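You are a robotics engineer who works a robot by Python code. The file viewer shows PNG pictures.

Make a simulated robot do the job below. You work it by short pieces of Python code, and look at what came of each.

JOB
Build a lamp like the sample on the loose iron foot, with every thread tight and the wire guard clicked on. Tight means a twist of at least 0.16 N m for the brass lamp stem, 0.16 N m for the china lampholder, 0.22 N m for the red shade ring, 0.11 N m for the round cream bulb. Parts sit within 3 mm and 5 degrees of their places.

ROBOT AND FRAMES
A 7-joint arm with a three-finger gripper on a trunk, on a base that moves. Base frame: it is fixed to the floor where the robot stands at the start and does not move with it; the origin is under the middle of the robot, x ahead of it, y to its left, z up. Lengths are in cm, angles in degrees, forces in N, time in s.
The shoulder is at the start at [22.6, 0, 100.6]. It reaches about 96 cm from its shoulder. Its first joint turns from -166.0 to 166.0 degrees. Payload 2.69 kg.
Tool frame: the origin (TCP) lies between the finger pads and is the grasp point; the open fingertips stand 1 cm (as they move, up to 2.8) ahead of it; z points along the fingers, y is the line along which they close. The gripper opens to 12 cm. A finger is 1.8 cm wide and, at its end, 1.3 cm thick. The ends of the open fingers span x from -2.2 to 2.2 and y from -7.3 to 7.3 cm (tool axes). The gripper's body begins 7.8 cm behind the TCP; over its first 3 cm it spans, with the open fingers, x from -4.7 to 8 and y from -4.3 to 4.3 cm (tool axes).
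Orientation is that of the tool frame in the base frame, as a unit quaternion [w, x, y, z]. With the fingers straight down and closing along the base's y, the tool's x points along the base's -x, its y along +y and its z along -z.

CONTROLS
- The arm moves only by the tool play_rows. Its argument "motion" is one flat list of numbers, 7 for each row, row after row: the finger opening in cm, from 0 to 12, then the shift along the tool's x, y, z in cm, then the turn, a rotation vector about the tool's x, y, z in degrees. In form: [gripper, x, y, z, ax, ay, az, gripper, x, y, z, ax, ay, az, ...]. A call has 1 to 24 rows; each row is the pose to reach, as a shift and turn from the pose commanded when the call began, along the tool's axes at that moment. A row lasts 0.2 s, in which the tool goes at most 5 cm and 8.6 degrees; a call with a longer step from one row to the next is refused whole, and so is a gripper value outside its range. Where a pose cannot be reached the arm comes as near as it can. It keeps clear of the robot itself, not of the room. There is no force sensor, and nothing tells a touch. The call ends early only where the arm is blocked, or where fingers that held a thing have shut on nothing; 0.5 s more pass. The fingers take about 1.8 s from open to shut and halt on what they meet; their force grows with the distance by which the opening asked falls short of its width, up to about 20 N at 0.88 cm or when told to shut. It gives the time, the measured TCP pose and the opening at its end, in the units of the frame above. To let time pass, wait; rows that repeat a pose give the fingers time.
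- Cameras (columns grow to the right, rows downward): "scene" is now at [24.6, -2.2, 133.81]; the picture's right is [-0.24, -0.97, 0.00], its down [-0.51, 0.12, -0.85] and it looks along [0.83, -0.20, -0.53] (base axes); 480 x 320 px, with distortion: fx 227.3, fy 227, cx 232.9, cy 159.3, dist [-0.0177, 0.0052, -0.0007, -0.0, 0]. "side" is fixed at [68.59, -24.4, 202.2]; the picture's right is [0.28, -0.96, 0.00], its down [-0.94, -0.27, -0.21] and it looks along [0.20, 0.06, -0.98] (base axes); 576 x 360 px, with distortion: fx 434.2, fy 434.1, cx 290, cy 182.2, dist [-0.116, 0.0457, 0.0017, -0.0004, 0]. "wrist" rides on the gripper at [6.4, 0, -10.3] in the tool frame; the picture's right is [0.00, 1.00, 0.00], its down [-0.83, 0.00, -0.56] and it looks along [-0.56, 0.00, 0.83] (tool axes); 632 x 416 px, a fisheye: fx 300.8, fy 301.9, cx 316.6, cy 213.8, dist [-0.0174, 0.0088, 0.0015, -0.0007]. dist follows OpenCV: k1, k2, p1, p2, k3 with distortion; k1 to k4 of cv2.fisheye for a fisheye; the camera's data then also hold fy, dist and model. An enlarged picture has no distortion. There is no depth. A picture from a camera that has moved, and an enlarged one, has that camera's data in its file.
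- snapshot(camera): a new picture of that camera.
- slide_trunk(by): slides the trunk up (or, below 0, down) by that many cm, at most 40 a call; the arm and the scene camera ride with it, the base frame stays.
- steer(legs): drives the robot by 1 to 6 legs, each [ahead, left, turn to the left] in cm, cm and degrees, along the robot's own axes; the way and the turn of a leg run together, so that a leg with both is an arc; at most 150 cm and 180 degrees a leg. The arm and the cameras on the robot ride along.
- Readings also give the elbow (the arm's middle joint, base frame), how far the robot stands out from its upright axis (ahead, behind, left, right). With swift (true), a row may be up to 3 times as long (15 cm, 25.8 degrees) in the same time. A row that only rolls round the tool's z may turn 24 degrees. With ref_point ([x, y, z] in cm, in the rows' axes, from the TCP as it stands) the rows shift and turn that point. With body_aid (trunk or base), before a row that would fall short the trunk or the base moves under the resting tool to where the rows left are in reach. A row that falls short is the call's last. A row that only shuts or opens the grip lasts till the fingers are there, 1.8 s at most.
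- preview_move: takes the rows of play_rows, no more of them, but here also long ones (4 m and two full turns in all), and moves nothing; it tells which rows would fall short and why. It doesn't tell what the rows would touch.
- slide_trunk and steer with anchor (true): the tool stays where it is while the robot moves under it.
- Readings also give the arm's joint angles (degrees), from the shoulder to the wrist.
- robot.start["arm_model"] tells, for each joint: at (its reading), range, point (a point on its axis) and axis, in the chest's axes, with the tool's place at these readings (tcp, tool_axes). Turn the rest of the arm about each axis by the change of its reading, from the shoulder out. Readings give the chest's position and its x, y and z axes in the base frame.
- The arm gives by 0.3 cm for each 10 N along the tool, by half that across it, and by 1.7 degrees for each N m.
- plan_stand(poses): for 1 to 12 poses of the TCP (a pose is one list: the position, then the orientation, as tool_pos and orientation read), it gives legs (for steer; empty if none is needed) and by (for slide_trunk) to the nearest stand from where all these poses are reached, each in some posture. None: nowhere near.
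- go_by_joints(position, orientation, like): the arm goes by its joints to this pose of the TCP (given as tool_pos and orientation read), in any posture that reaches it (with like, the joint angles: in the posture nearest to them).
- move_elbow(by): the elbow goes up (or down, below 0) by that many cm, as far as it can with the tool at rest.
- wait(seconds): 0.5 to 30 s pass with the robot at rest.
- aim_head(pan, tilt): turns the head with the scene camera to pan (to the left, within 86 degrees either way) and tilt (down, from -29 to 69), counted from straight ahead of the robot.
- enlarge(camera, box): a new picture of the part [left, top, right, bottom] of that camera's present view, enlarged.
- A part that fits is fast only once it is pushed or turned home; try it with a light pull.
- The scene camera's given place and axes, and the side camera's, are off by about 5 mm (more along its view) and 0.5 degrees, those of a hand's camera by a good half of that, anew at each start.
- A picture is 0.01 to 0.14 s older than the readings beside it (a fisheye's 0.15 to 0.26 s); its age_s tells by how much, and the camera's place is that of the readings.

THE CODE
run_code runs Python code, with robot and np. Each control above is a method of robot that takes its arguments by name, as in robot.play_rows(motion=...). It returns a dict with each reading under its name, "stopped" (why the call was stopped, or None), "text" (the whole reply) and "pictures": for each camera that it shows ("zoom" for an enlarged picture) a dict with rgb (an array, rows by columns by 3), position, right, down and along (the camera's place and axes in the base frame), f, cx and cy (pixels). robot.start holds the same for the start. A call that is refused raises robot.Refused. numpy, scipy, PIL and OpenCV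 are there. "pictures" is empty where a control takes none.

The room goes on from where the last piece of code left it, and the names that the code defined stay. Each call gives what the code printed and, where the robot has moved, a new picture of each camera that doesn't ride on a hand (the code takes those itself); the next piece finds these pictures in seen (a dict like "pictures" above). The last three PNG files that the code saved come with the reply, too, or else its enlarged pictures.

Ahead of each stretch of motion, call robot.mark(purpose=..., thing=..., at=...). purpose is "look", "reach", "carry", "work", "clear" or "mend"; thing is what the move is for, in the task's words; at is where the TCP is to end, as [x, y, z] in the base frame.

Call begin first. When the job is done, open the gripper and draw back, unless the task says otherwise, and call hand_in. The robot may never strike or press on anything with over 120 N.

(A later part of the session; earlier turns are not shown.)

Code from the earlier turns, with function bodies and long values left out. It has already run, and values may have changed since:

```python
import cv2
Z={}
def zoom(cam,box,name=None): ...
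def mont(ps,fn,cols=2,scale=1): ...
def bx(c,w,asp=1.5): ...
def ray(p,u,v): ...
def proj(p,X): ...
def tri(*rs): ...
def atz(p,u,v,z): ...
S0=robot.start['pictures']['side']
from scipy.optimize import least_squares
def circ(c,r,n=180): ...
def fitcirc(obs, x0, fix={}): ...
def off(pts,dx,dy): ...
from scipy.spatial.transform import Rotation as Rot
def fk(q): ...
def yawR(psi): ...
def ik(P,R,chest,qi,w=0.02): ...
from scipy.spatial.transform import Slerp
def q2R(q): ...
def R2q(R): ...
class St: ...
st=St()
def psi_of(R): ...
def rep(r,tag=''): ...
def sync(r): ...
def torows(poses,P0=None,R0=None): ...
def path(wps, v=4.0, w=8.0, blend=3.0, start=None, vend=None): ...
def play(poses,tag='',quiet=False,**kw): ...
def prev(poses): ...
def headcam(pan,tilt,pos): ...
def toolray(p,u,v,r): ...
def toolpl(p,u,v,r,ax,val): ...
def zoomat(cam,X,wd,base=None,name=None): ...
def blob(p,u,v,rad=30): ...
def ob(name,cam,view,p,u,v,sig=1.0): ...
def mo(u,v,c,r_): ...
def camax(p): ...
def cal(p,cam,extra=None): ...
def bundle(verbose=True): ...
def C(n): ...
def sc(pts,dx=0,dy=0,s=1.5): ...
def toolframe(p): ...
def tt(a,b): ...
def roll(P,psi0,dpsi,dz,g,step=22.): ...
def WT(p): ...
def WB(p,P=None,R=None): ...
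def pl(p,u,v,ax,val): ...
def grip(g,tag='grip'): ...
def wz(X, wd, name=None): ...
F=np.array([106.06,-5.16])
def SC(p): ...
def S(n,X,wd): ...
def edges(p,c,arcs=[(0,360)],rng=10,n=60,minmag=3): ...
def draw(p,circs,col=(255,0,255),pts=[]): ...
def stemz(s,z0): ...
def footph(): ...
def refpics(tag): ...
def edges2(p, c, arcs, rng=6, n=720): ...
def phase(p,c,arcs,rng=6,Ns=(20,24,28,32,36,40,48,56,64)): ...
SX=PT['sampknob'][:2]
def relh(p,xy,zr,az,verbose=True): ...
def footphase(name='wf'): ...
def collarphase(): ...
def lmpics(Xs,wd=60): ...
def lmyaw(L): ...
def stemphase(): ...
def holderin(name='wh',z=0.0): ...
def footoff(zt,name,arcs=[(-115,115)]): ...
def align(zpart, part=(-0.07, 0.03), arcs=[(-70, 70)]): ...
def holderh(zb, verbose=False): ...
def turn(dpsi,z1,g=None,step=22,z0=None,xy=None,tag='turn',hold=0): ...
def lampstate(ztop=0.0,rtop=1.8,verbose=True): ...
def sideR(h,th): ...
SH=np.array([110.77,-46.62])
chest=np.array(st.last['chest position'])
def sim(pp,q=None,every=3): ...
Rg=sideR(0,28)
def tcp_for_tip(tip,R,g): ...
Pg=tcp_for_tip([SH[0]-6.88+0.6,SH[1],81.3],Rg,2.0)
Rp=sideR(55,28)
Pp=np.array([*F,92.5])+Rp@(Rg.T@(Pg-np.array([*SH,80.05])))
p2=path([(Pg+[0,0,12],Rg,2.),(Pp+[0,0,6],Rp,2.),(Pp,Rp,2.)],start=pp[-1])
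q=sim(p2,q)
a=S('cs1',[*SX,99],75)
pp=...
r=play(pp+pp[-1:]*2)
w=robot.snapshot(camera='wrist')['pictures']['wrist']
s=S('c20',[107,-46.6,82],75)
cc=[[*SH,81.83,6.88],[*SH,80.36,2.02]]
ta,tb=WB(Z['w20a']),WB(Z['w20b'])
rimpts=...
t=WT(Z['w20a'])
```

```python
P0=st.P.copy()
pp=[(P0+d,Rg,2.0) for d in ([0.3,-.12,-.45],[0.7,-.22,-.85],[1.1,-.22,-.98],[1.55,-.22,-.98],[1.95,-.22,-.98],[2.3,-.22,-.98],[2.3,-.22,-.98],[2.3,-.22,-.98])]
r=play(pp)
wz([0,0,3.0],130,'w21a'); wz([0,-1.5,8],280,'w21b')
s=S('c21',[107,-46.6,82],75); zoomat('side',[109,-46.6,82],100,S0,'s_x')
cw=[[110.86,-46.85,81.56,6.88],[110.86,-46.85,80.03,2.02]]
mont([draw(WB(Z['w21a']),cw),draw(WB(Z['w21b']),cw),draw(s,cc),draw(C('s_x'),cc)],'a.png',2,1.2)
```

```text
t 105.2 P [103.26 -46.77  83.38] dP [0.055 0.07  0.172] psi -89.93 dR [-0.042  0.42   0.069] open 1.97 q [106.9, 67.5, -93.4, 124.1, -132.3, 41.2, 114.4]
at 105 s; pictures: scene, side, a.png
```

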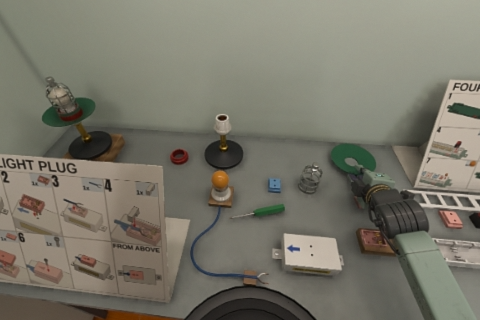

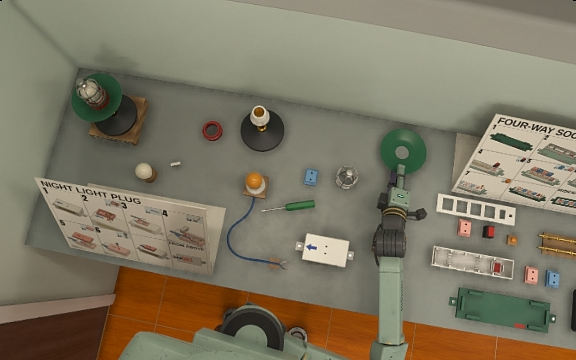

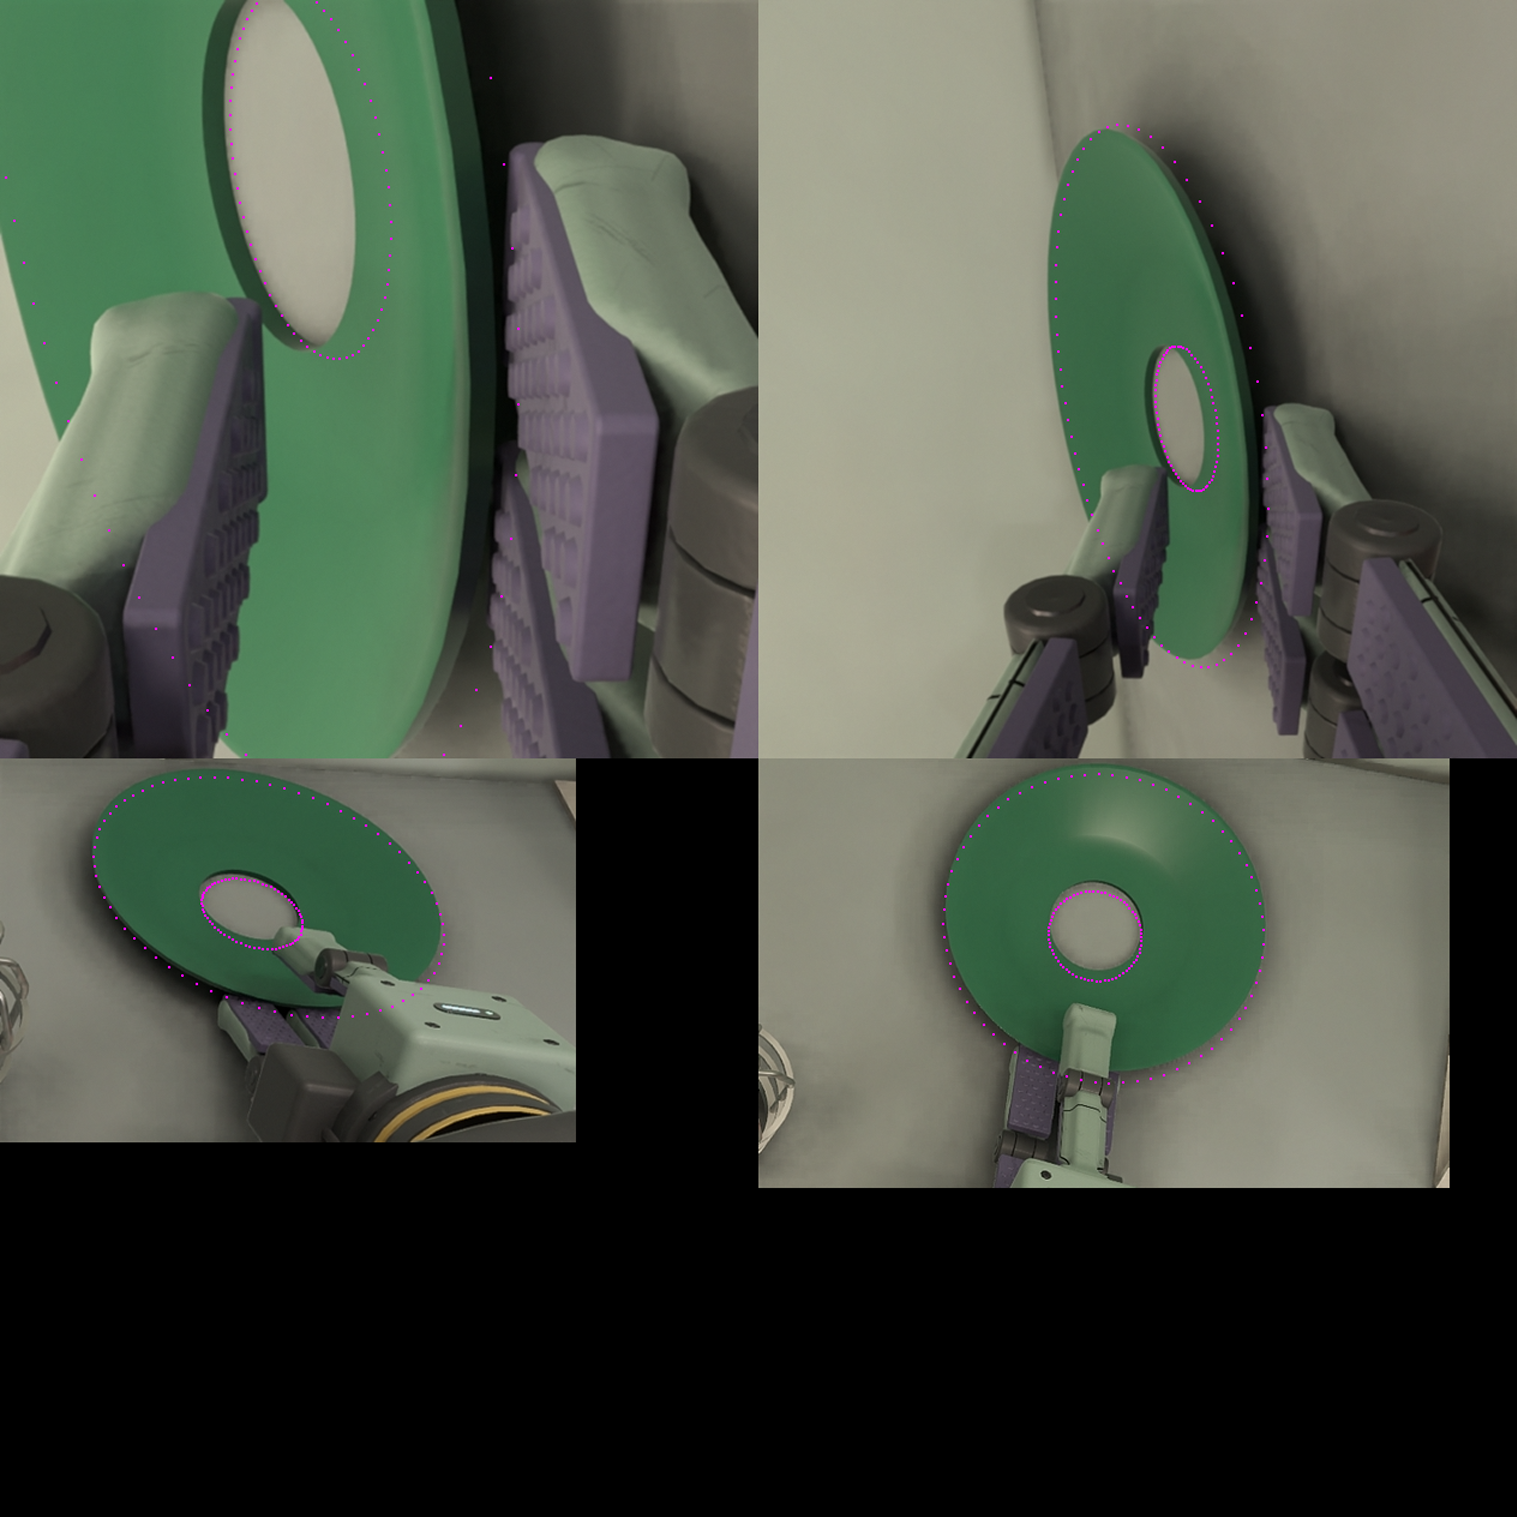

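```python
r=grip(0)
wz([0,0,3.0],130,'w22a'); wz([0,-1.5,8],280,'w22b')
robot.mark(purpose='carry',thing='green shade',at=[101.3,-11.9,95.3])
r=play([(st.P+[0,0,dz],Rg,0.) for dz in (0.1,0.3,0.6,0.9,1.1,1.1)])
wz([0,0,3.0],130,'w23a'); wz([0,-1.5,8],280,'w23b')
s=S('c23',[108,-46.6,83],75); zoomat('side',[111,-46.6,83],100,S0,'s_x')
mont([Z['w22a'],Z['w22b'],s,Z['w23a'],Z['w23b'],Z['s_x']],'a.png',3,1.)
```

```text
grip t 106.2 P [103.26 -46.77  83.36] dP [0.055 0.07  0.152] psi -89.89 dR [0.028 0.489 0.111] open 0.4 q [106.9, 67.5, -93.4, 124.1, -132.3, 41.3, 114.4] 
 t 107.6 P [103.19 -46.7   84.52] dP [-0.015  0.14   0.212] psi -89.89 dR [0.028 0.489 0.111] open 0.4 q [106.5, 68.8, -92.0, 124.6, -131.0, 42.1, 115.1]
at 108 s; pictures: scene, side, a.png
```

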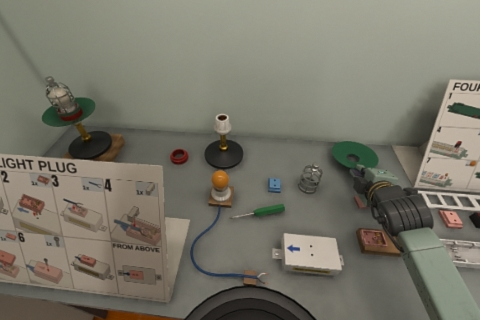

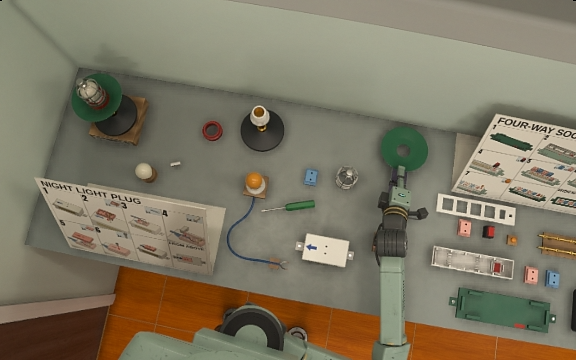

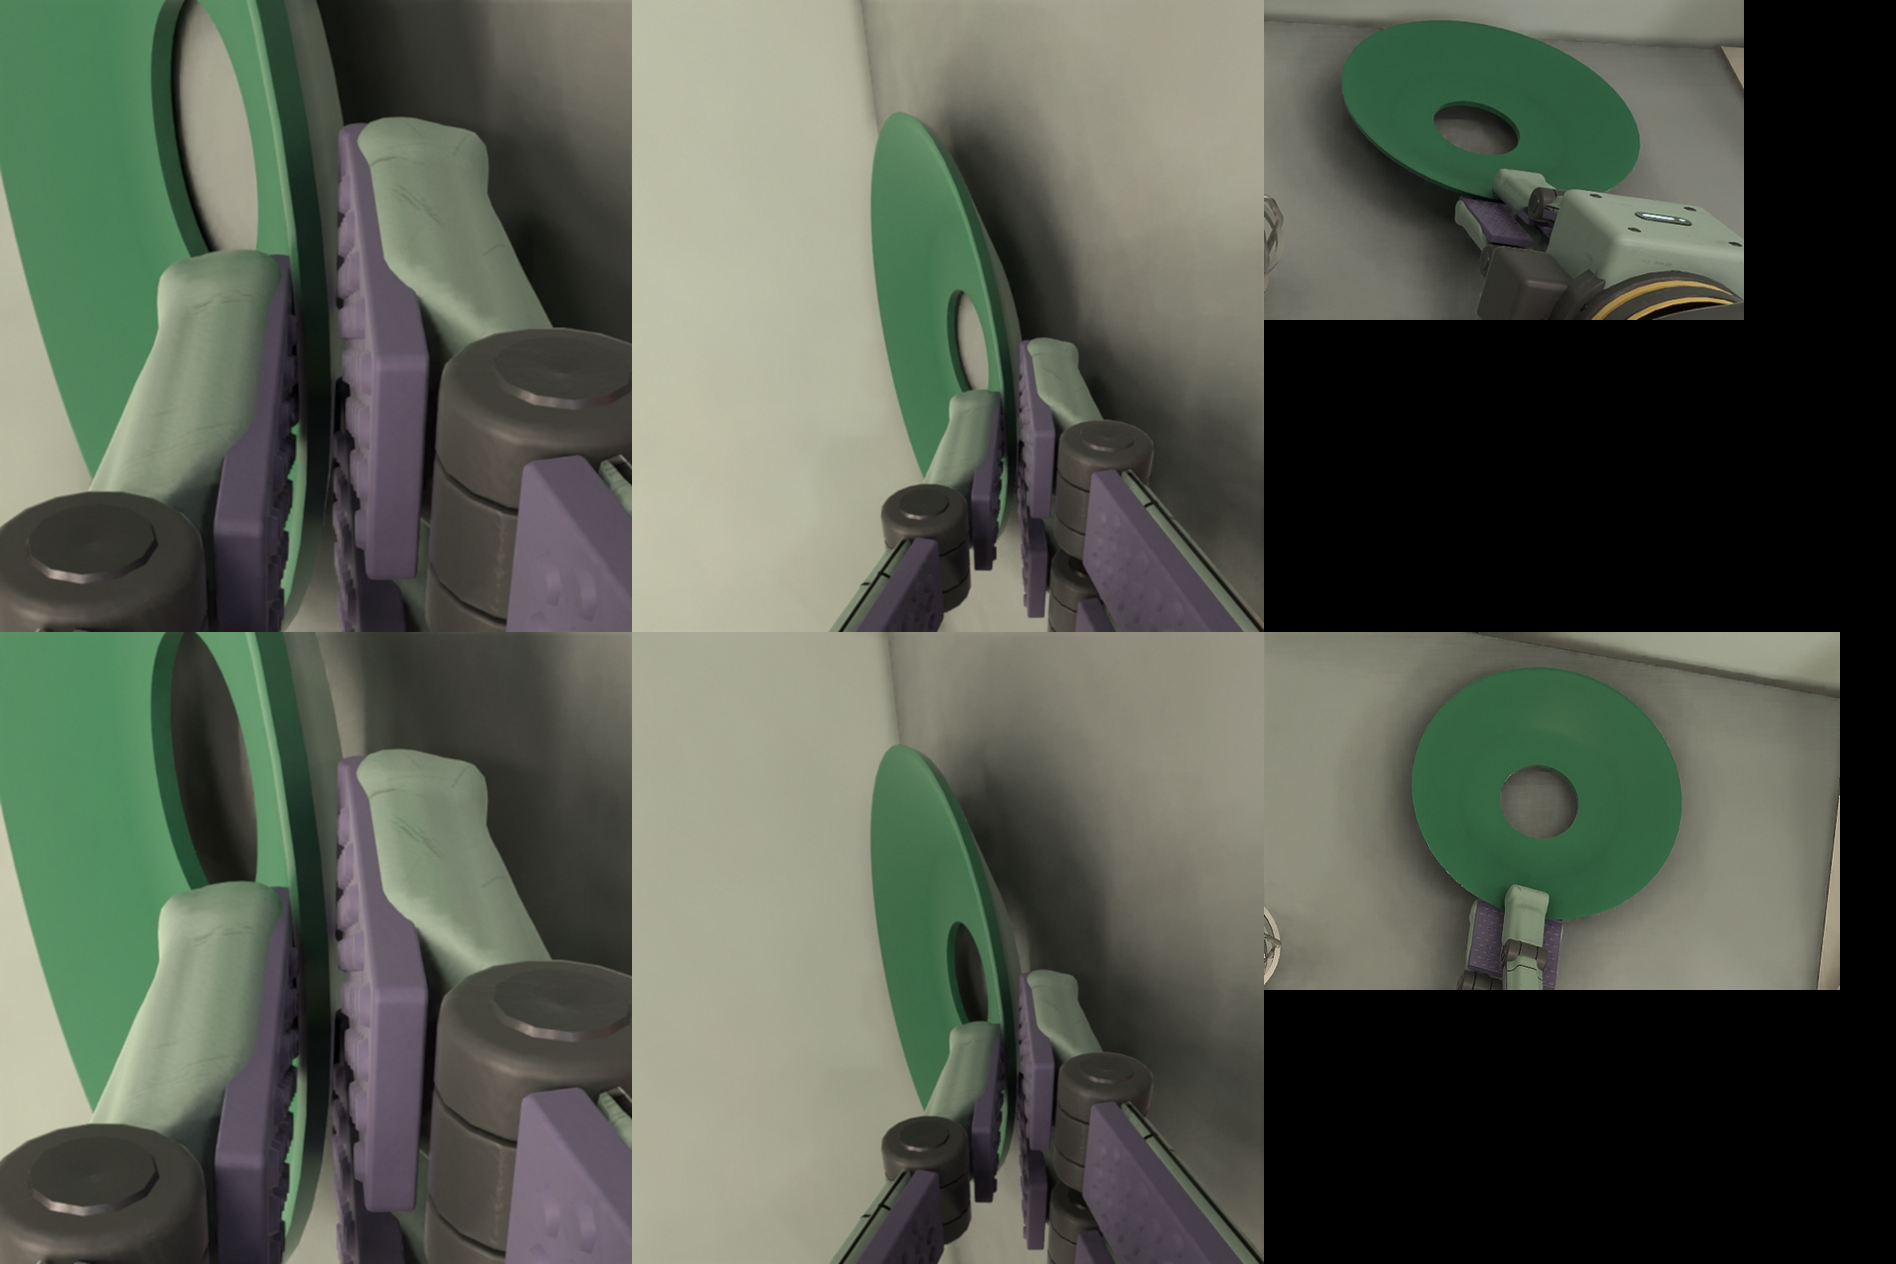

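```python
def basis(n):
    n=np.array(n,float)/np.linalg.norm(n); a=np.array([1.,0,0]); a=a-n*(a@n); a/=np.linalg.norm(a); return np.stack([a,np.cross(n,a),n],1)
def circ3(c,n,r,k=72):
    B=basis(n); t=np.linspace(0,2*np.pi,k,endpoint=False); return np.array(c)+r*(np.outer(np.cos(t),B[:,0])+np.outer(np.sin(t),B[:,1]))
def pdist(p,c,n,r,pts):
    U=proj(p,circ3(c,n,r,240)); A_,B_=U,np.roll(U,-1,0); D=B_-A_; out=[]
    for q in np.array(pts,float):
        tt=np.clip(((q-A_)*D).sum(1)/(D*D).sum(1),0,1); E=q-(A_+tt[:,None]*D); k=np.argmin((E*E).sum(1))
        out.append((E[k,0]*D[k,1]-E[k,1]*D[k,0])/np.linalg.norm(D[k]))
    return np.array(out)
def greenedge(p):
    im=p['rgb'].astype(float); m=((im[...,1]-im[...,0])/(im[...,1]+im[...,0]+1)>0.17).astype(np.uint8)
    cs_,_=cv2.findContours(cv2.resize(m,None,fx=1,fy=1),cv2.RETR_LIST,cv2.CHAIN_APPROX_NONE); return cs_
ta,tb=WB(Z['w23a']),WB(Z['w23b']); sd=C('s_x')
rimW=[(tb,off([(899,744),(871,835),(880,775),(885,950),(905,1035),(924,1106),(915,753)],632,632)),(ta,off([(1,812),(45,975),(94,1108),(258,640),(285,770),(297,870),(307,1090),(297,1210)],0,632))]
holeW=[(tb,off([(959,922),(947,955)],632,632)),(ta,off([(151,705),(163,815),(187,880),(165,636)],0,632))]
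rimS=[(s,off([(1342,88),(1640,140),(1442,20)],1264,0)),(sd,off([(1412,786),(1682,803),(1538,667),(1562,920)],1264,632))]
holeS=[(s,off([(1433,120),(1520,134),(1462,101),(1487,155)],1264,0)),(sd,off([(1500,800),(1579,803),(1539,765),(1541,838)],1264,632))]
def shaderes(x,parts):
    n=np.array([x[3],x[4],1]); n/=np.linalg.norm(n); out=[]
    for obs,r_,dz,o in parts:
        for p,pts in obs: out.append(pdist(p,x[:3]+dz*n+(x[5:8] if o else 0),n,r_,pts))
    out.append((x[5:8]-[-.05,.2,.28])/.1)
    return np.concatenate(out)
parts=[(rimW,6.88,1.5,0),(holeW,2.02,0,0),(rimS,6.88,1.5,1),(holeS,2.02,0,1)]
so=least_squares(shaderes,[111.8,-46.85,81.5,0,0,0,.2,.28],args=(parts,),loss='soft_l1'); print(so.x,np.sqrt(np.mean(so.fun**2)),so.fun.round(1))
Rm=q2R(st.last['orientation']); nW=np.array([so.x[3],so.x[4],1]); nW/=np.linalg.norm(nW)
shade_c=Rm.T@(so.x[:3]-st.P); shade_n=Rm.T@nW
print('tilt',np.degrees(np.arctan(so.x[3:5])),'hole in tool',shade_c,shade_n)
cs3=lambda o:[circ3(so.x[:3]+o,nW,2.02),circ3(so.x[:3]+o+1.5*nW,nW,6.88,150)]
mont([draw(ta,cs3(0)),draw(tb,cs3(0)),draw(s,cs3(so.x[5:8])),draw(sd,cs3(so.x[5:8]))],'a.png',2)
hs=S('c_h',[*F,93.5],40)
mont([draw(hs,[[*F,95.62,1.8],[*F,92.45,2.6]])],'b.png',1,2)
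```

```text
[111.543 -46.693  81.576   0.065   0.03   -0.149   0.15    0.354] 1.6176538877826674 [-0.9  0.9  3.7  4.6  6.   1.7  0.7 -1.5  0.2  2.  -0.2 -1.7  0.5  2.3
 -0.7  0.1 -0.1 -0.8 -2.7 -0.6  0.   0.2 -0.2 -0.1  0.4  0.4  0.5 -0.4
 -0.7 -0.6 -0.3  0.2 -0.4 -0.1  0.2  0.3 -1.  -0.5  0.7]
tilt [3.709 1.69 ] hole in tool [-0.13  -1.576  8.632] [-0.03  -0.908 -0.419]
at 108 s; pictures: a.png, b.png
```

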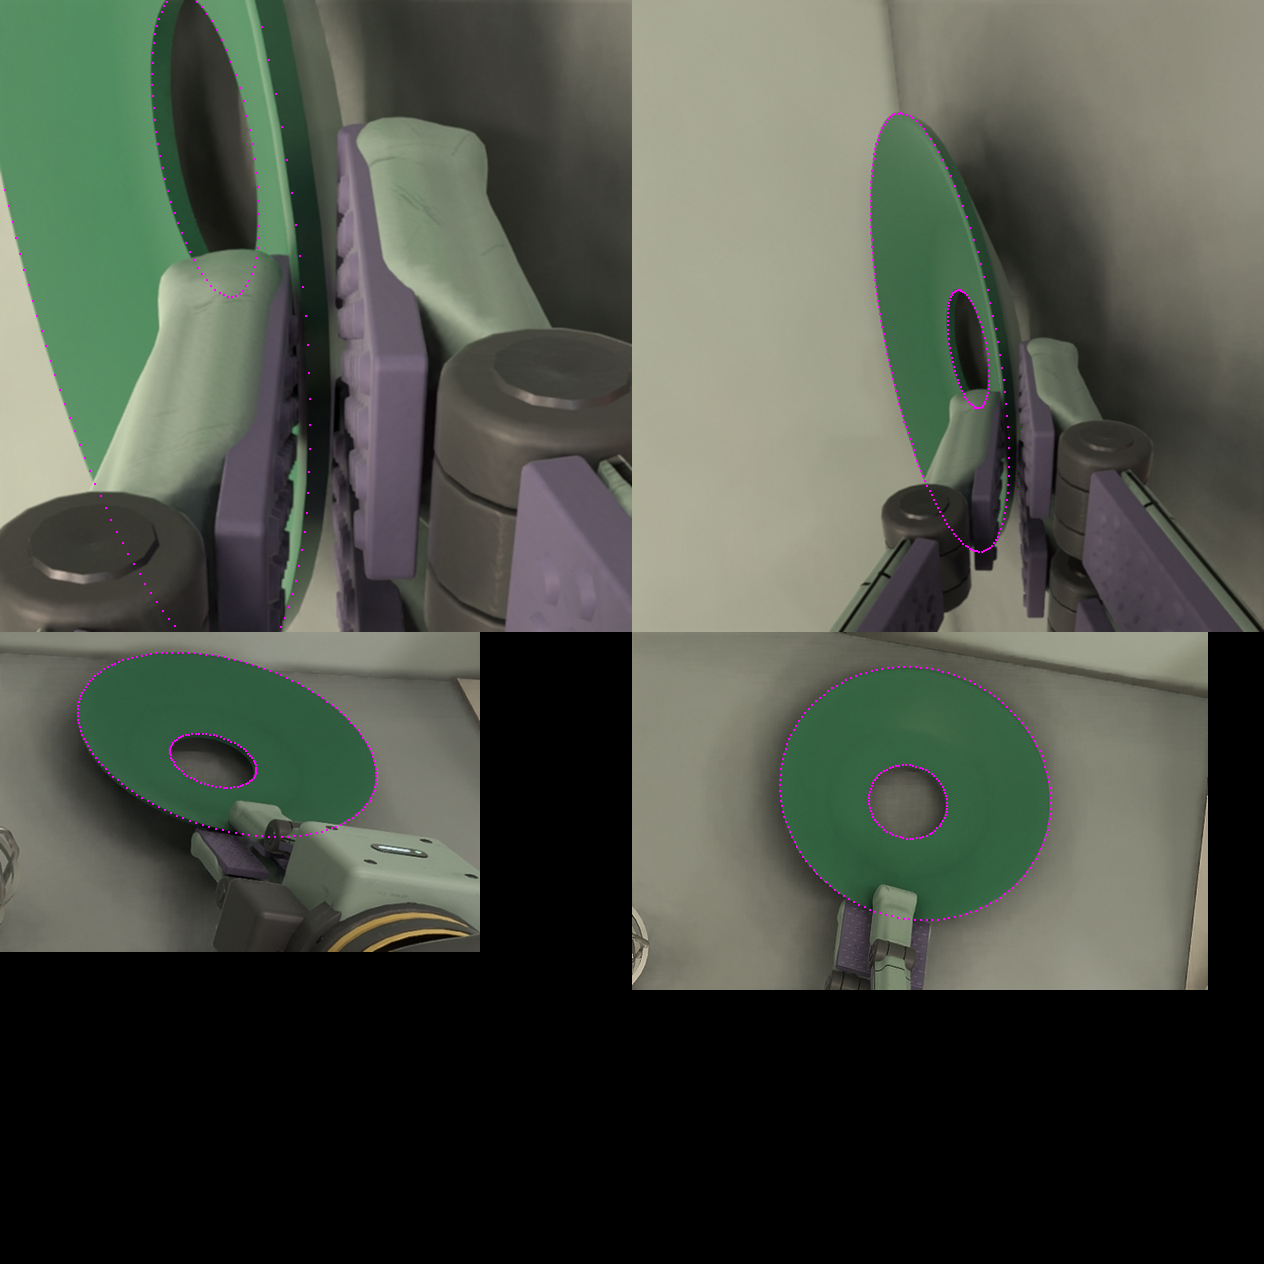

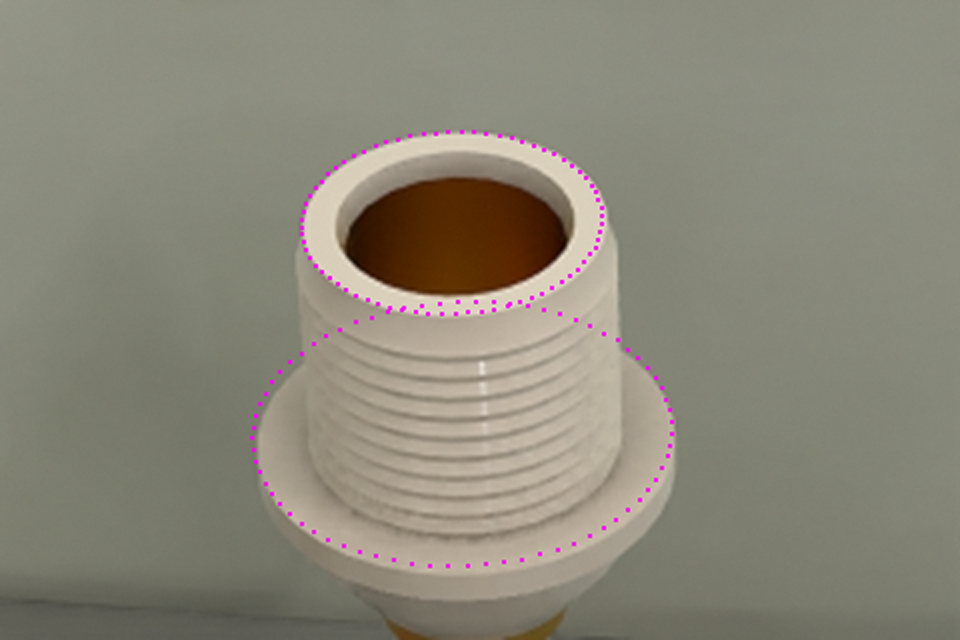

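```python
def align_n(R,nt):
    n=R@nt; ax=np.cross(n,[0,0,1.]); return Rot.from_rotvec(ax/np.linalg.norm(ax)*np.arcsin(np.linalg.norm(ax))).as_matrix()@R
Rp=align_n(sideR(55,25),shade_n); Rm0=align_n(sideR(5,25),shade_n); Rm1=align_n(sideR(18,25),shade_n)
Fh=np.array([106.06,-5.25])
tcp=lambda c,R:np.array(c)-R@shade_c
pp=path([(tcp([110,-46,91],Rm0),Rm0,0,1.6),(tcp([108.5,-39,97.5],Rm1),Rm1,0,2.2),(tcp([106.2,-7.5,98],Rp),Rp,0,2.4),(tcp([*Fh,96.3],Rp),Rp,0,0.9)])
print(len(pp)); prev(pp)
r=play(pp); print(r['elbow'])
r=robot.wait(seconds=0.5); rep(r)
def shadeviews(z):
    wz(shade_c,110,'w24'); s=S('c24',[*F,z],36); zoomat('side',[*F,z],48,S0,'s_x'); return WB(Z['w24']),s,C('s_x')
tw,s,sd=shadeviews(96)
cc=[[106.06,-5.19,95.58,1.8],[106.06,-5.19,96.5,2.02]]
mont([draw(WT(Z['w24']),[circ3(shade_c,shade_n,2.02)]),draw(s,cc),draw(sd,cc)],'a.png',3,1.)
```

```text
25
every row is in reach
 t 110.6 P [100.79 -34.57 100.02] dP [ 0.043 -0.022  0.205] psi -62.17 dR [-0.312  0.26  -0.034] open 0.4 q [102.2, 82.7, -75.5, 128.4, -83.1, 41.1, 87.8] 
 t 113.3 P [101.36 -12.25  98.56] dP [0.014 0.073 0.079] psi -35.27 dR [-0.309  0.138 -0.261] open 0.4 q [77.6, 84.2, -78.7, 129.3, -81.5, 37.8, 85.5] 
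[64.67, -55.29, 100.87]
 t 113.8 P [101.36 -12.28  98.56] dP [0.014 0.043 0.079] psi -35.27 dR [-0.309  0.138 -0.261] open 0.4 q [77.6, 84.1, -78.6, 129.3, -81.4, 37.8, 85.5]
at 114 s; pictures: scene, side, a.png
```

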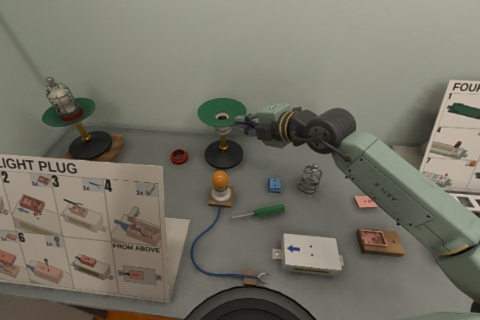

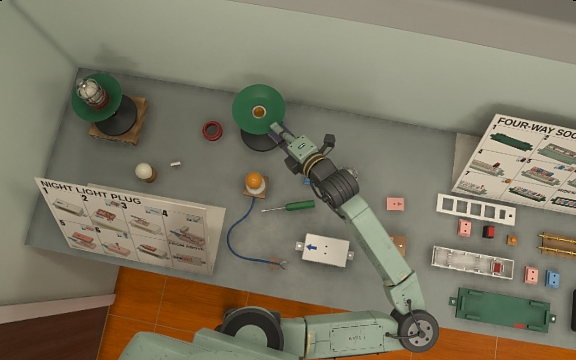

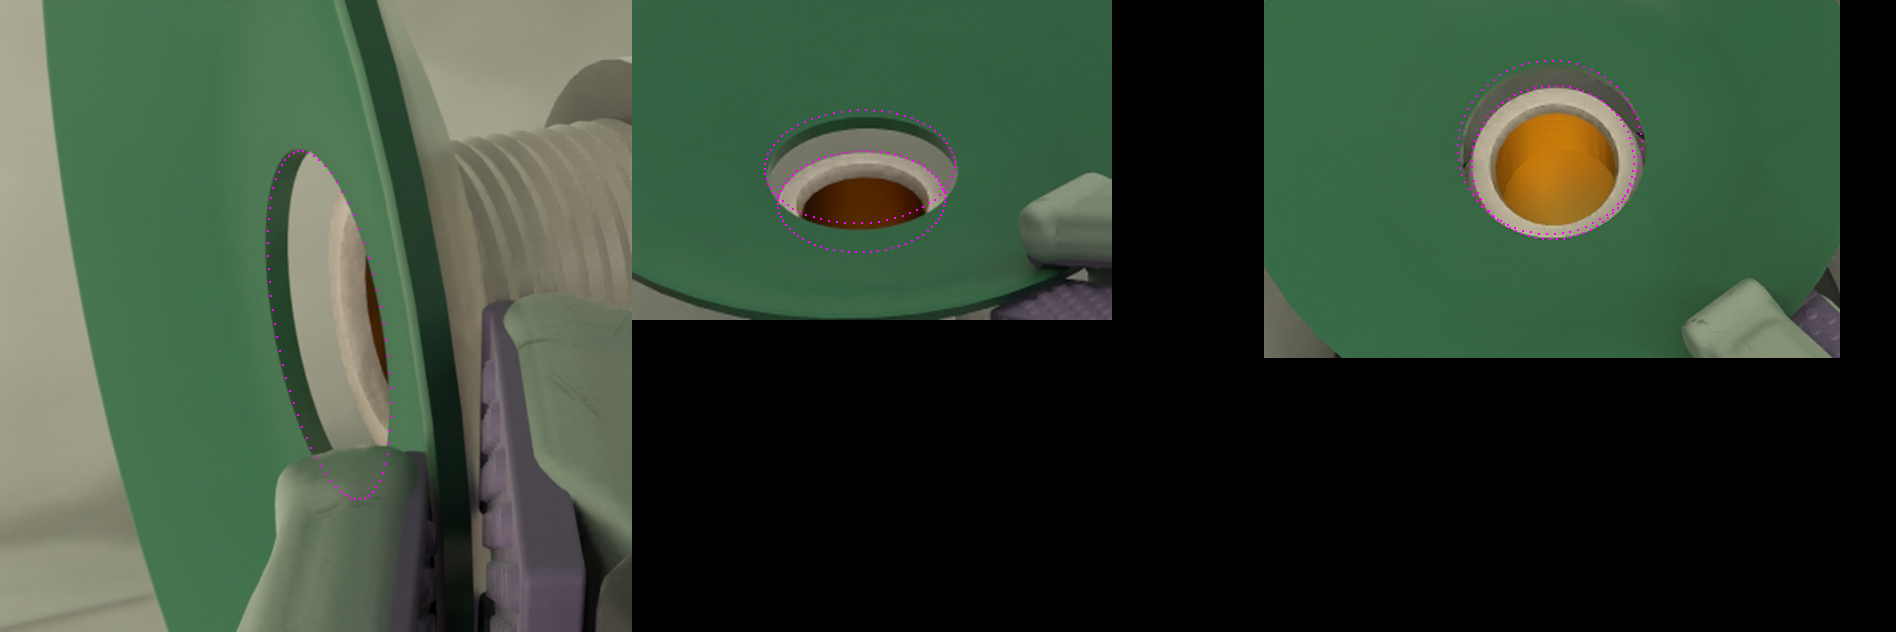

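```python
def fit2(p_arcs,c,rngs=(6,3),fix={}):
    c=np.array(c,float)
    for rng in rngs:
        obs=[(p,edges2(p,c,arcs,rng,100)) for p,arcs in p_arcs]; c,rm=fitcirc(obs,c,fix)
    return c,round(rm,3),obs
h1,rm,o1=fit2([(sd,[(-70,120)]),(s,[(-50,80)])],[106.06,-5.23,95.58,1.8],(4,3)); print('holder',h1,rm)
h2,rm,o2=fit2([(sd,[(110,300)]),(s,[(115,275)])],[106.0,-5.23,96.35,2.02],(5,3)); print('hole',h2,rm)
print('diff',h1-h2)
zoomat('side',[*F,98],100,S0,'s_y'); s2=S('c25',[*F,98],65)
pts=[(C('s_y'),edges2(C('s_y'),[106,-5.23,97.85,6.88],[(-100,210)],6,60)),(s2,edges2(s2,[106,-5.23,97.85,6.88],[(-70,100)],6,60))]
def rr(x):
    return np.concatenate([pdist(p,x[:3],[x[3],x[4],1],6.88,e) for p,e in pts])
o=least_squares(rr,[106,-5.2,97.85,0,0],loss='soft_l1'); print(o.x[:3],np.degrees(o.x[3:]))
mont([draw(sd,[],pts=o1[0][1]+o2[0][1]),draw(s,[],pts=o1[1][1]+o2[1][1])],'a.png',2,1.6)
```

```text
holder [106.012  -5.24   95.558   1.826] 0.008
hole [106.051  -5.248  96.354   2.03 ] 0.01
diff [-0.039  0.008 -0.797 -0.203]
[106.054  -5.245  97.859] [0.393 0.097]
at 114 s; pictures: a.png
```

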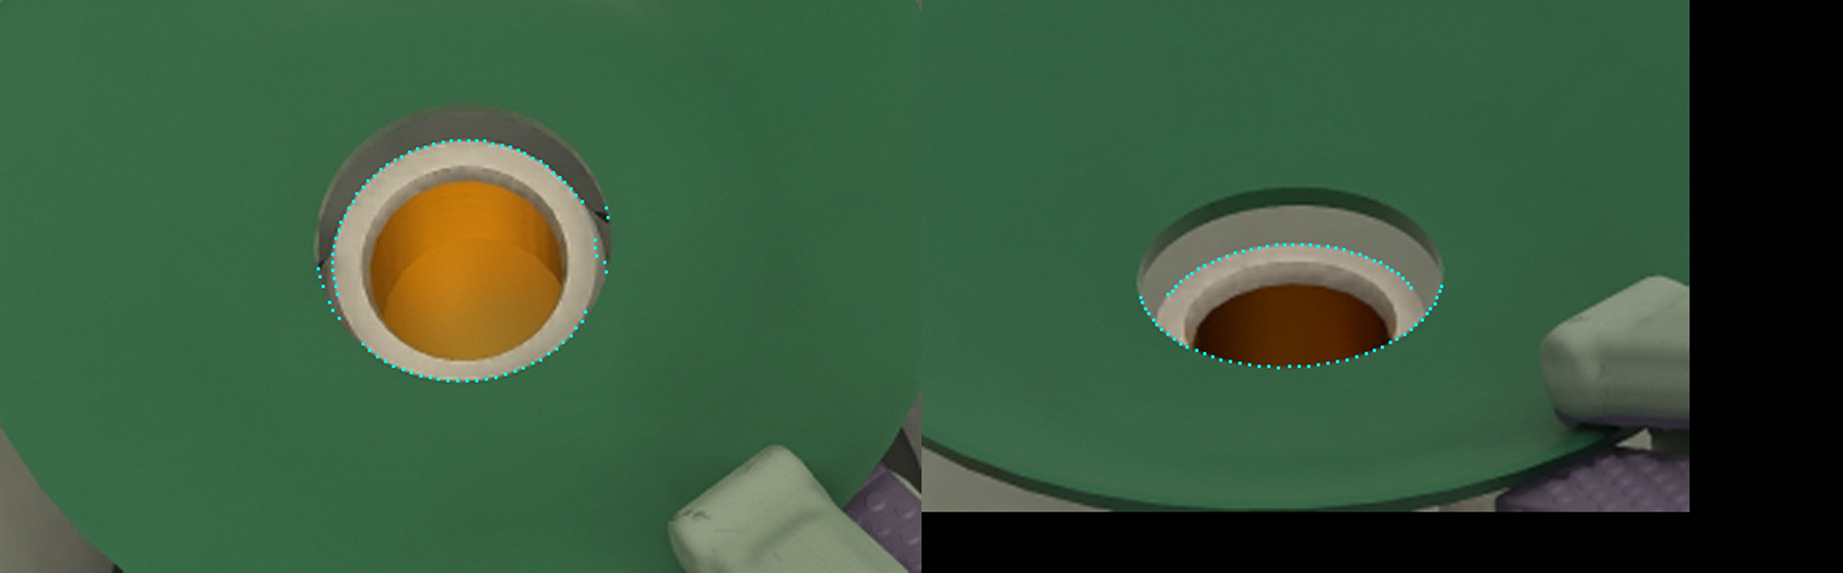

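```python
P0=st.P+[-0.03,0.01,0]
r=play([(P0+[0,0,-dz],Rp,0.) for dz in (0.2,0.5,0.8,1.1,1.45,1.8)])
tw,s,sd=shadeviews(95)
h2,rm,o2=fit2([(sd,[(110,300)]),(s,[(115,275)])],[106.02,-5.24,94.6,2.03],(7,3)); print('hole',h2,rm)
ims=[draw(WT(Z['w24']),[circ3(shade_c,shade_n,2.02)]),s,sd]
if abs(h2[2]-94.6)<0.2 and rm<0.03:
    r=play([(P0+[0,0,-dz],Rp,0.) for dz in (2.3,2.8,3.2,3.5,3.66,3.66)])
    tw,s,sd=shadeviews(93.5)
    h2,rm,o2=fit2([(sd,[(120,290)]),(s,[(115,275)])],[106.02,-5.24,92.7,2.03],(5,3)); print('hole',h2,rm)
    ims+=[draw(WT(Z['w24']),[circ3(shade_c,shade_n,2.02)]),s,sd]
mont(ims,'a.png',3,1.)
```

```text
t 115.3 P [101.33 -12.23  96.77] dP [0.014 0.083 0.089] psi -35.27 dR [-0.309  0.138 -0.261] open 0.4 q [78.1, 82.8, -81.2, 129.7, -83.3, 36.7, 84.7] 
hole [105.989  -5.241  94.487   1.939] 0.013
 t 116.6 P [101.38 -12.21  94.85] dP [0.064 0.103 0.029] psi -35.27 dR [-0.309  0.138 -0.261] open 0.4 q [78.5, 81.5, -83.8, 130.0, -85.3, 35.6, 84.0] 
hole [105.919  -5.202  92.707   1.963] 0.01
at 117 s; pictures: scene, side, a.png
```

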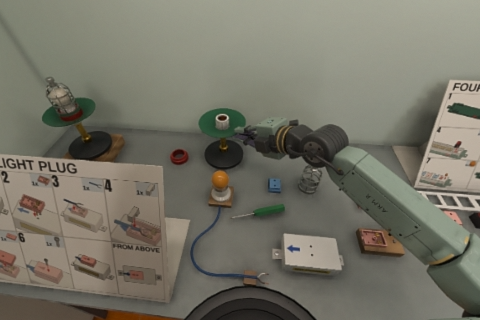

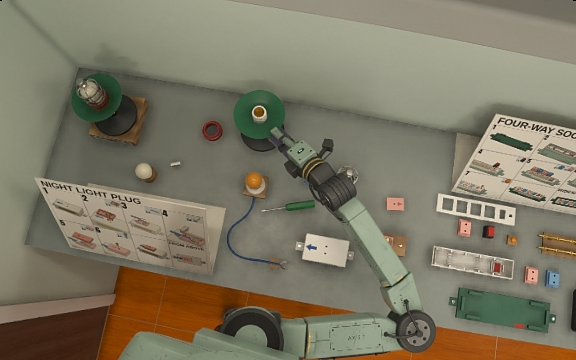

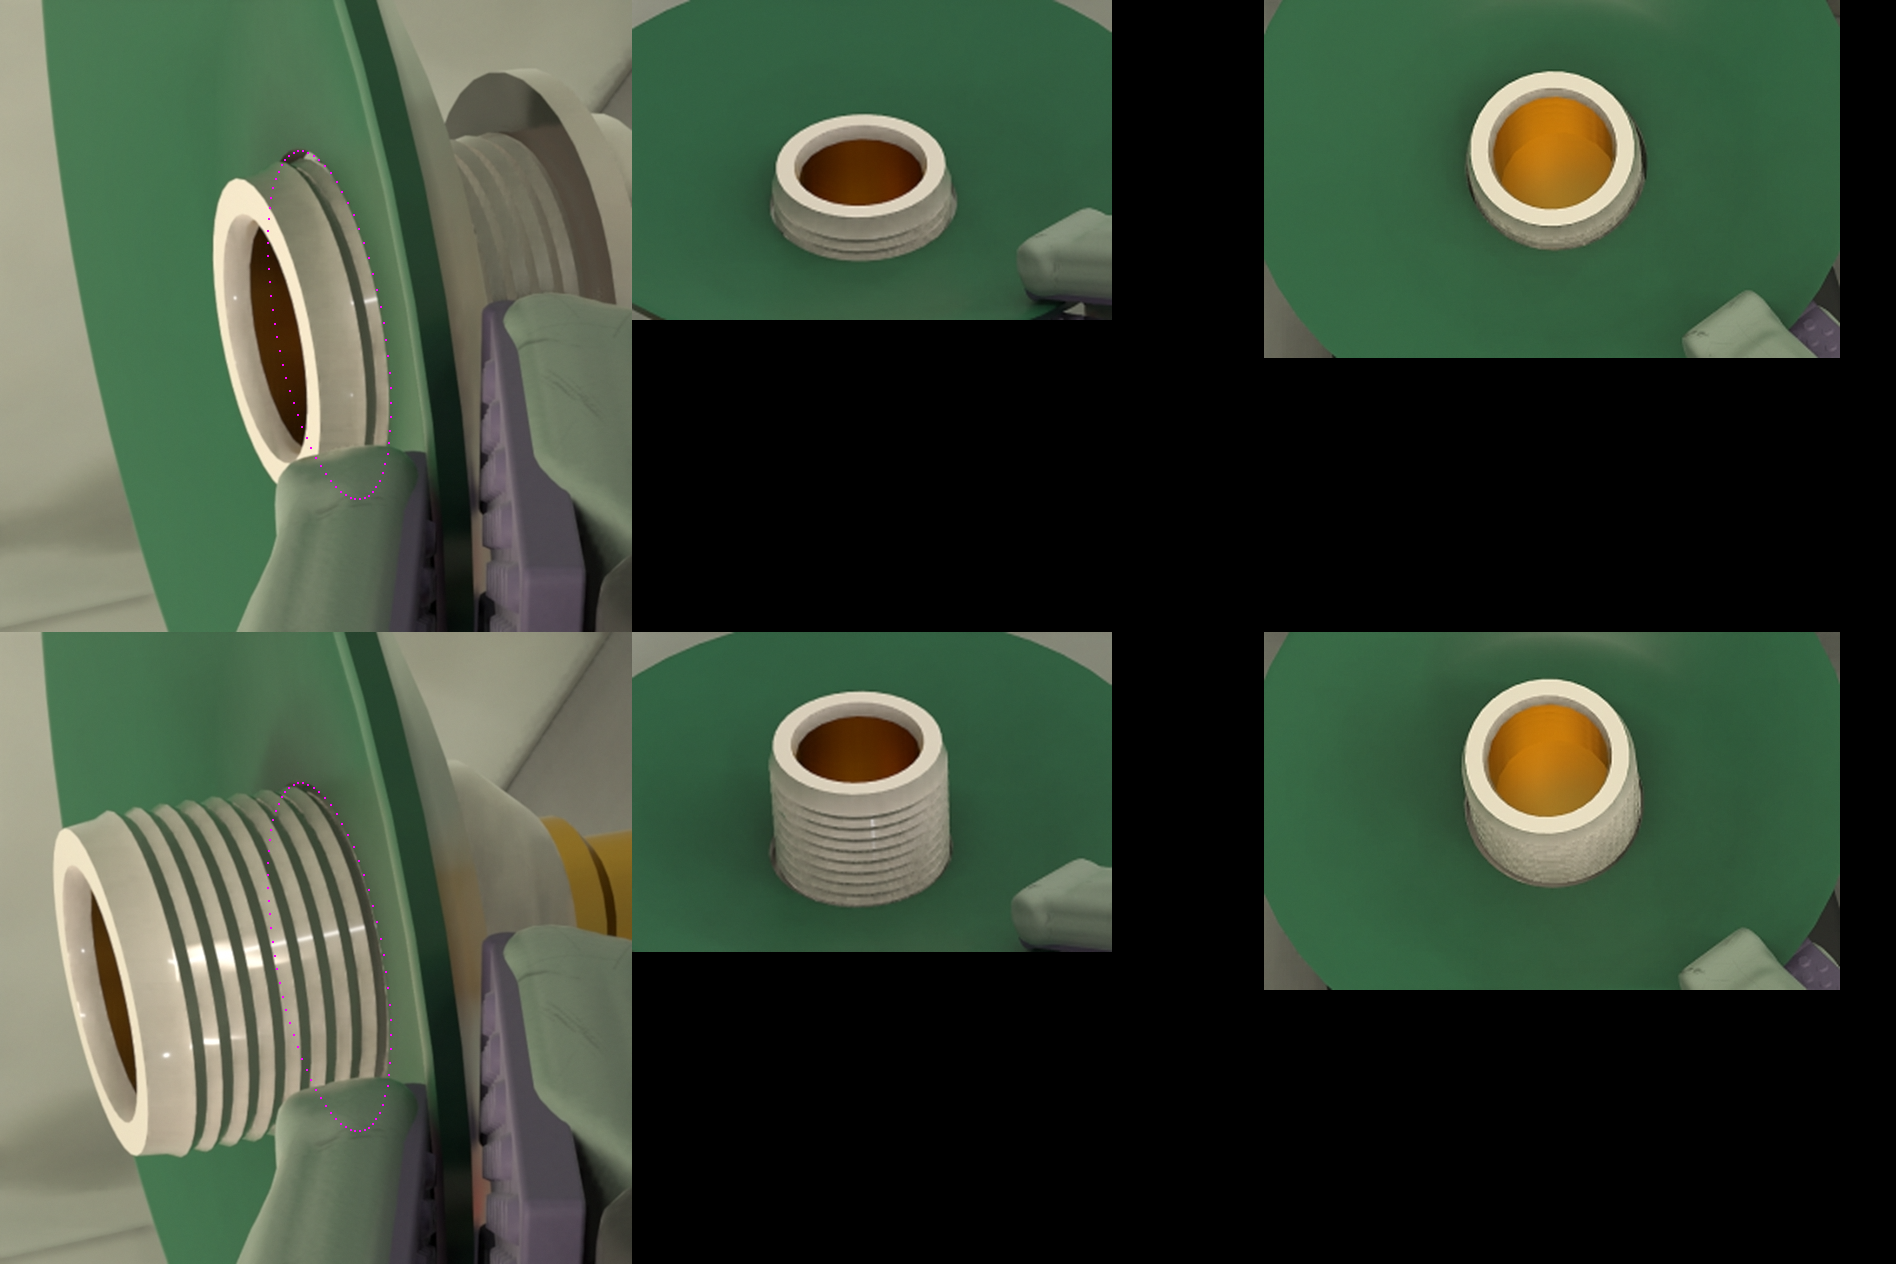

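```python
RG=np.array([101.7,8.87])
back=st.P-2.8*st.R[:,2]
robot.mark(purpose='clear',thing='green shade',at=[float(v) for v in back])
r=grip(2.2,'open')
robot.mark(purpose='reach',thing='red shade ring',at=[101.7,8.87,83.25])
Rv=yawR(60); Rmid=Slerp([0,1],Rot.from_matrix([Rp,Rv]))
pp=path([(back,Rp,2.6,1.3),([98.8,-14.5,101],Rmid(0.12).as_matrix(),4,2.5),([101.3,8.6,101],Rv,7.4,3.5),([*RG,96],Rv,7.4,3),([*RG,87],Rv,7.4,3)])
print(len(pp)); prev(pp); sim(pp)
r=play(pp+pp[-1:]); print(r['elbow'])
def ringin(z,name='wr',wd=200,free=True):
    wz([0,0,z],wd,name); t=WT(Z[name]); c=np.array([0,0,z,2.0])
    for rng in (12,5):
        e=edges2(t,c,[(0,360)],rng,80); c,rm=fitcirc([(t,e)],c,{3:2.0})
    print('ring top in tool',c,round(rm,3)); return c,draw(t,[],pts=e)
c,i=ringin(4.9,wd=150)
mont([i,S('c',[*F,94],70)],'a.png')
```

```text
open t 117.4 P [101.38 -12.22  94.86] dP [0.064 0.093 0.039] psi -34.79 dR [-0.331  0.253  0.222] open 2.2 q [78.4, 81.2, -83.6, 129.6, -84.3, 36.0, 82.7] 
23
every row is in reach
0 [101.  -12.8  95.1] [ 79.  81. -83. 130. -84.  36.  82.] 0.0 elbow [ 63. -55.  98.] wrist [ 89. -30. 105.]
3 [ 99.2 -14.5  98.9] [ 80.  82. -75. 128. -72.  46.  71.] 0.0 elbow [ 63. -56. 100.] wrist [ 89. -32. 110.]
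6 [ 99.2 -10.7 101. ] [ 68.  89. -70. 120. -65.  60.  58.] 0.0 elbow [ 70. -53. 104.] wrist [ 93. -28. 116.]
9 [ 99.8  -5.2 101. ] [ 53.  97. -70. 110. -63.  71.  46.] 0.0 elbow [ 77. -47. 109.] wrist [ 98. -19. 120.]
12 [100.4   0.2 101. ] [ 38. 104. -74.  99. -63.  82.  33.] 0.0 elbow [ 83. -39. 113.] wrist [100.  -9. 123.]
15 [101.    5.6 101. ] [ 21. 110. -80.  87. -66.  93.  20.] 0.0 elbow [ 86. -29. 116.] wrist [102.   2. 124.]
18 [101.6   8.8  97.1] [ 11. 109. -86.  82. -71.  96.  12.] 0.0 elbow [ 87. -24. 116.] wrist [102.   9. 121.]
21 [101.7   8.9  88.4] [ 12. 103. -92.  87. -77.  89.  14.] 0.0 elbow [ 89. -25. 112.] wrist [102.   9. 112.]
22 [101.7   8.9  87. ] [ 12. 102. -93.  87. -78.  88.  14.] 0.0 elbow [ 89. -25. 111.] wrist [102.   9. 110.]
 t 122.4 P [101.64   8.94  87.07] dP [-0.06  0.07  0.07] psi 59.90 dR [-0.015  0.256 -0.098] open 7.53 q [12.2, 102.9, -93.4, 86.9, -76.7, 87.4, 14.2] 
[88.41, -24.78, 111.63]
ring top in tool [ 0.125 -0.01   4.576  2.   ] 0.023
at 122 s; pictures: scene, side, a.png
```

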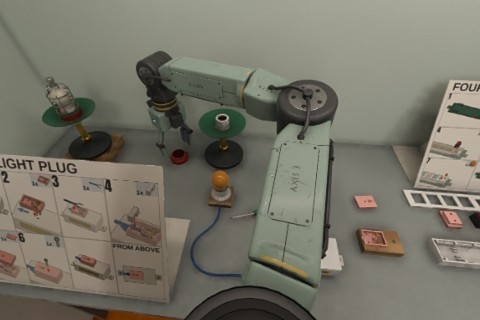

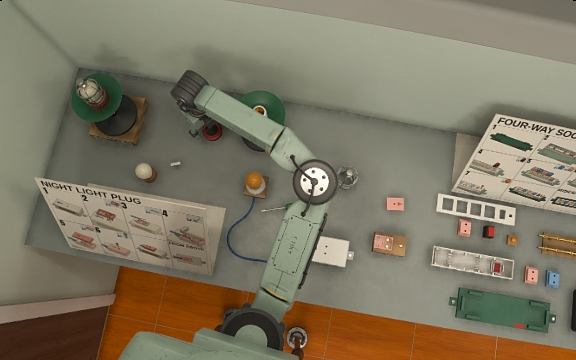

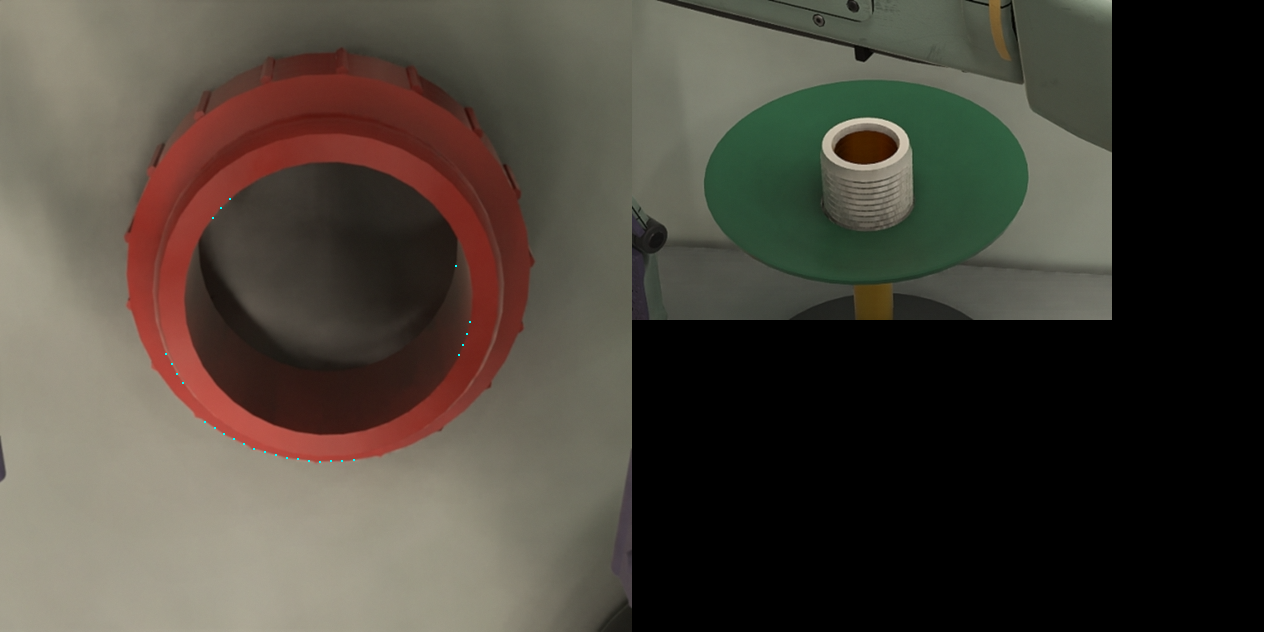

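```python
t=WT(Z['wr']); c,rm=fitcirc([(t,[(185,298),(472,298),(328,162),(328,435)])],[0,0,5,2],{3:2.0}); print(c,rm)
d=q2R(st.last['orientation'])@(c[:3]-[-.04,.02,0]); print(d)
assert np.linalg.norm(d[:2])<0.6
RG2=RG+d[:2]*0.8
r=play([(np.array([*RG2,z]),Rv,7.4) for z in (85.8,84.4,83.5,83.2)])
r=grip(4.6)
c,i=ringin(1.05,wd=220)
mont([i,S('c',[*RG,82],50)],'a.png')
```

```text
[0.031 0.176 5.541 2.   ] 0.0019422835900007667
[ 0.146 -0.018 -5.542]
 t 123.5 P [101.73   8.78  83.19] dP [-0.087 -0.076 -0.01 ] psi 59.90 dR [-0.015  0.256 -0.098] open 7.53 q [12.0, 100.1, -96.1, 87.5, -79.3, 84.5, 14.5] 
grip t 124.5 P [101.73   8.78  83.2 ] dP [-0.087 -0.076  0.   ] psi 59.90 dR [-0.015  0.256 -0.098] open 5.62 q [12.0, 100.1, -96.1, 87.5, -79.3, 84.5, 14.5] 
ring top in tool [-0.038  0.009  1.144  2.   ] 0.006
at 125 s; pictures: scene, side, a.png
```

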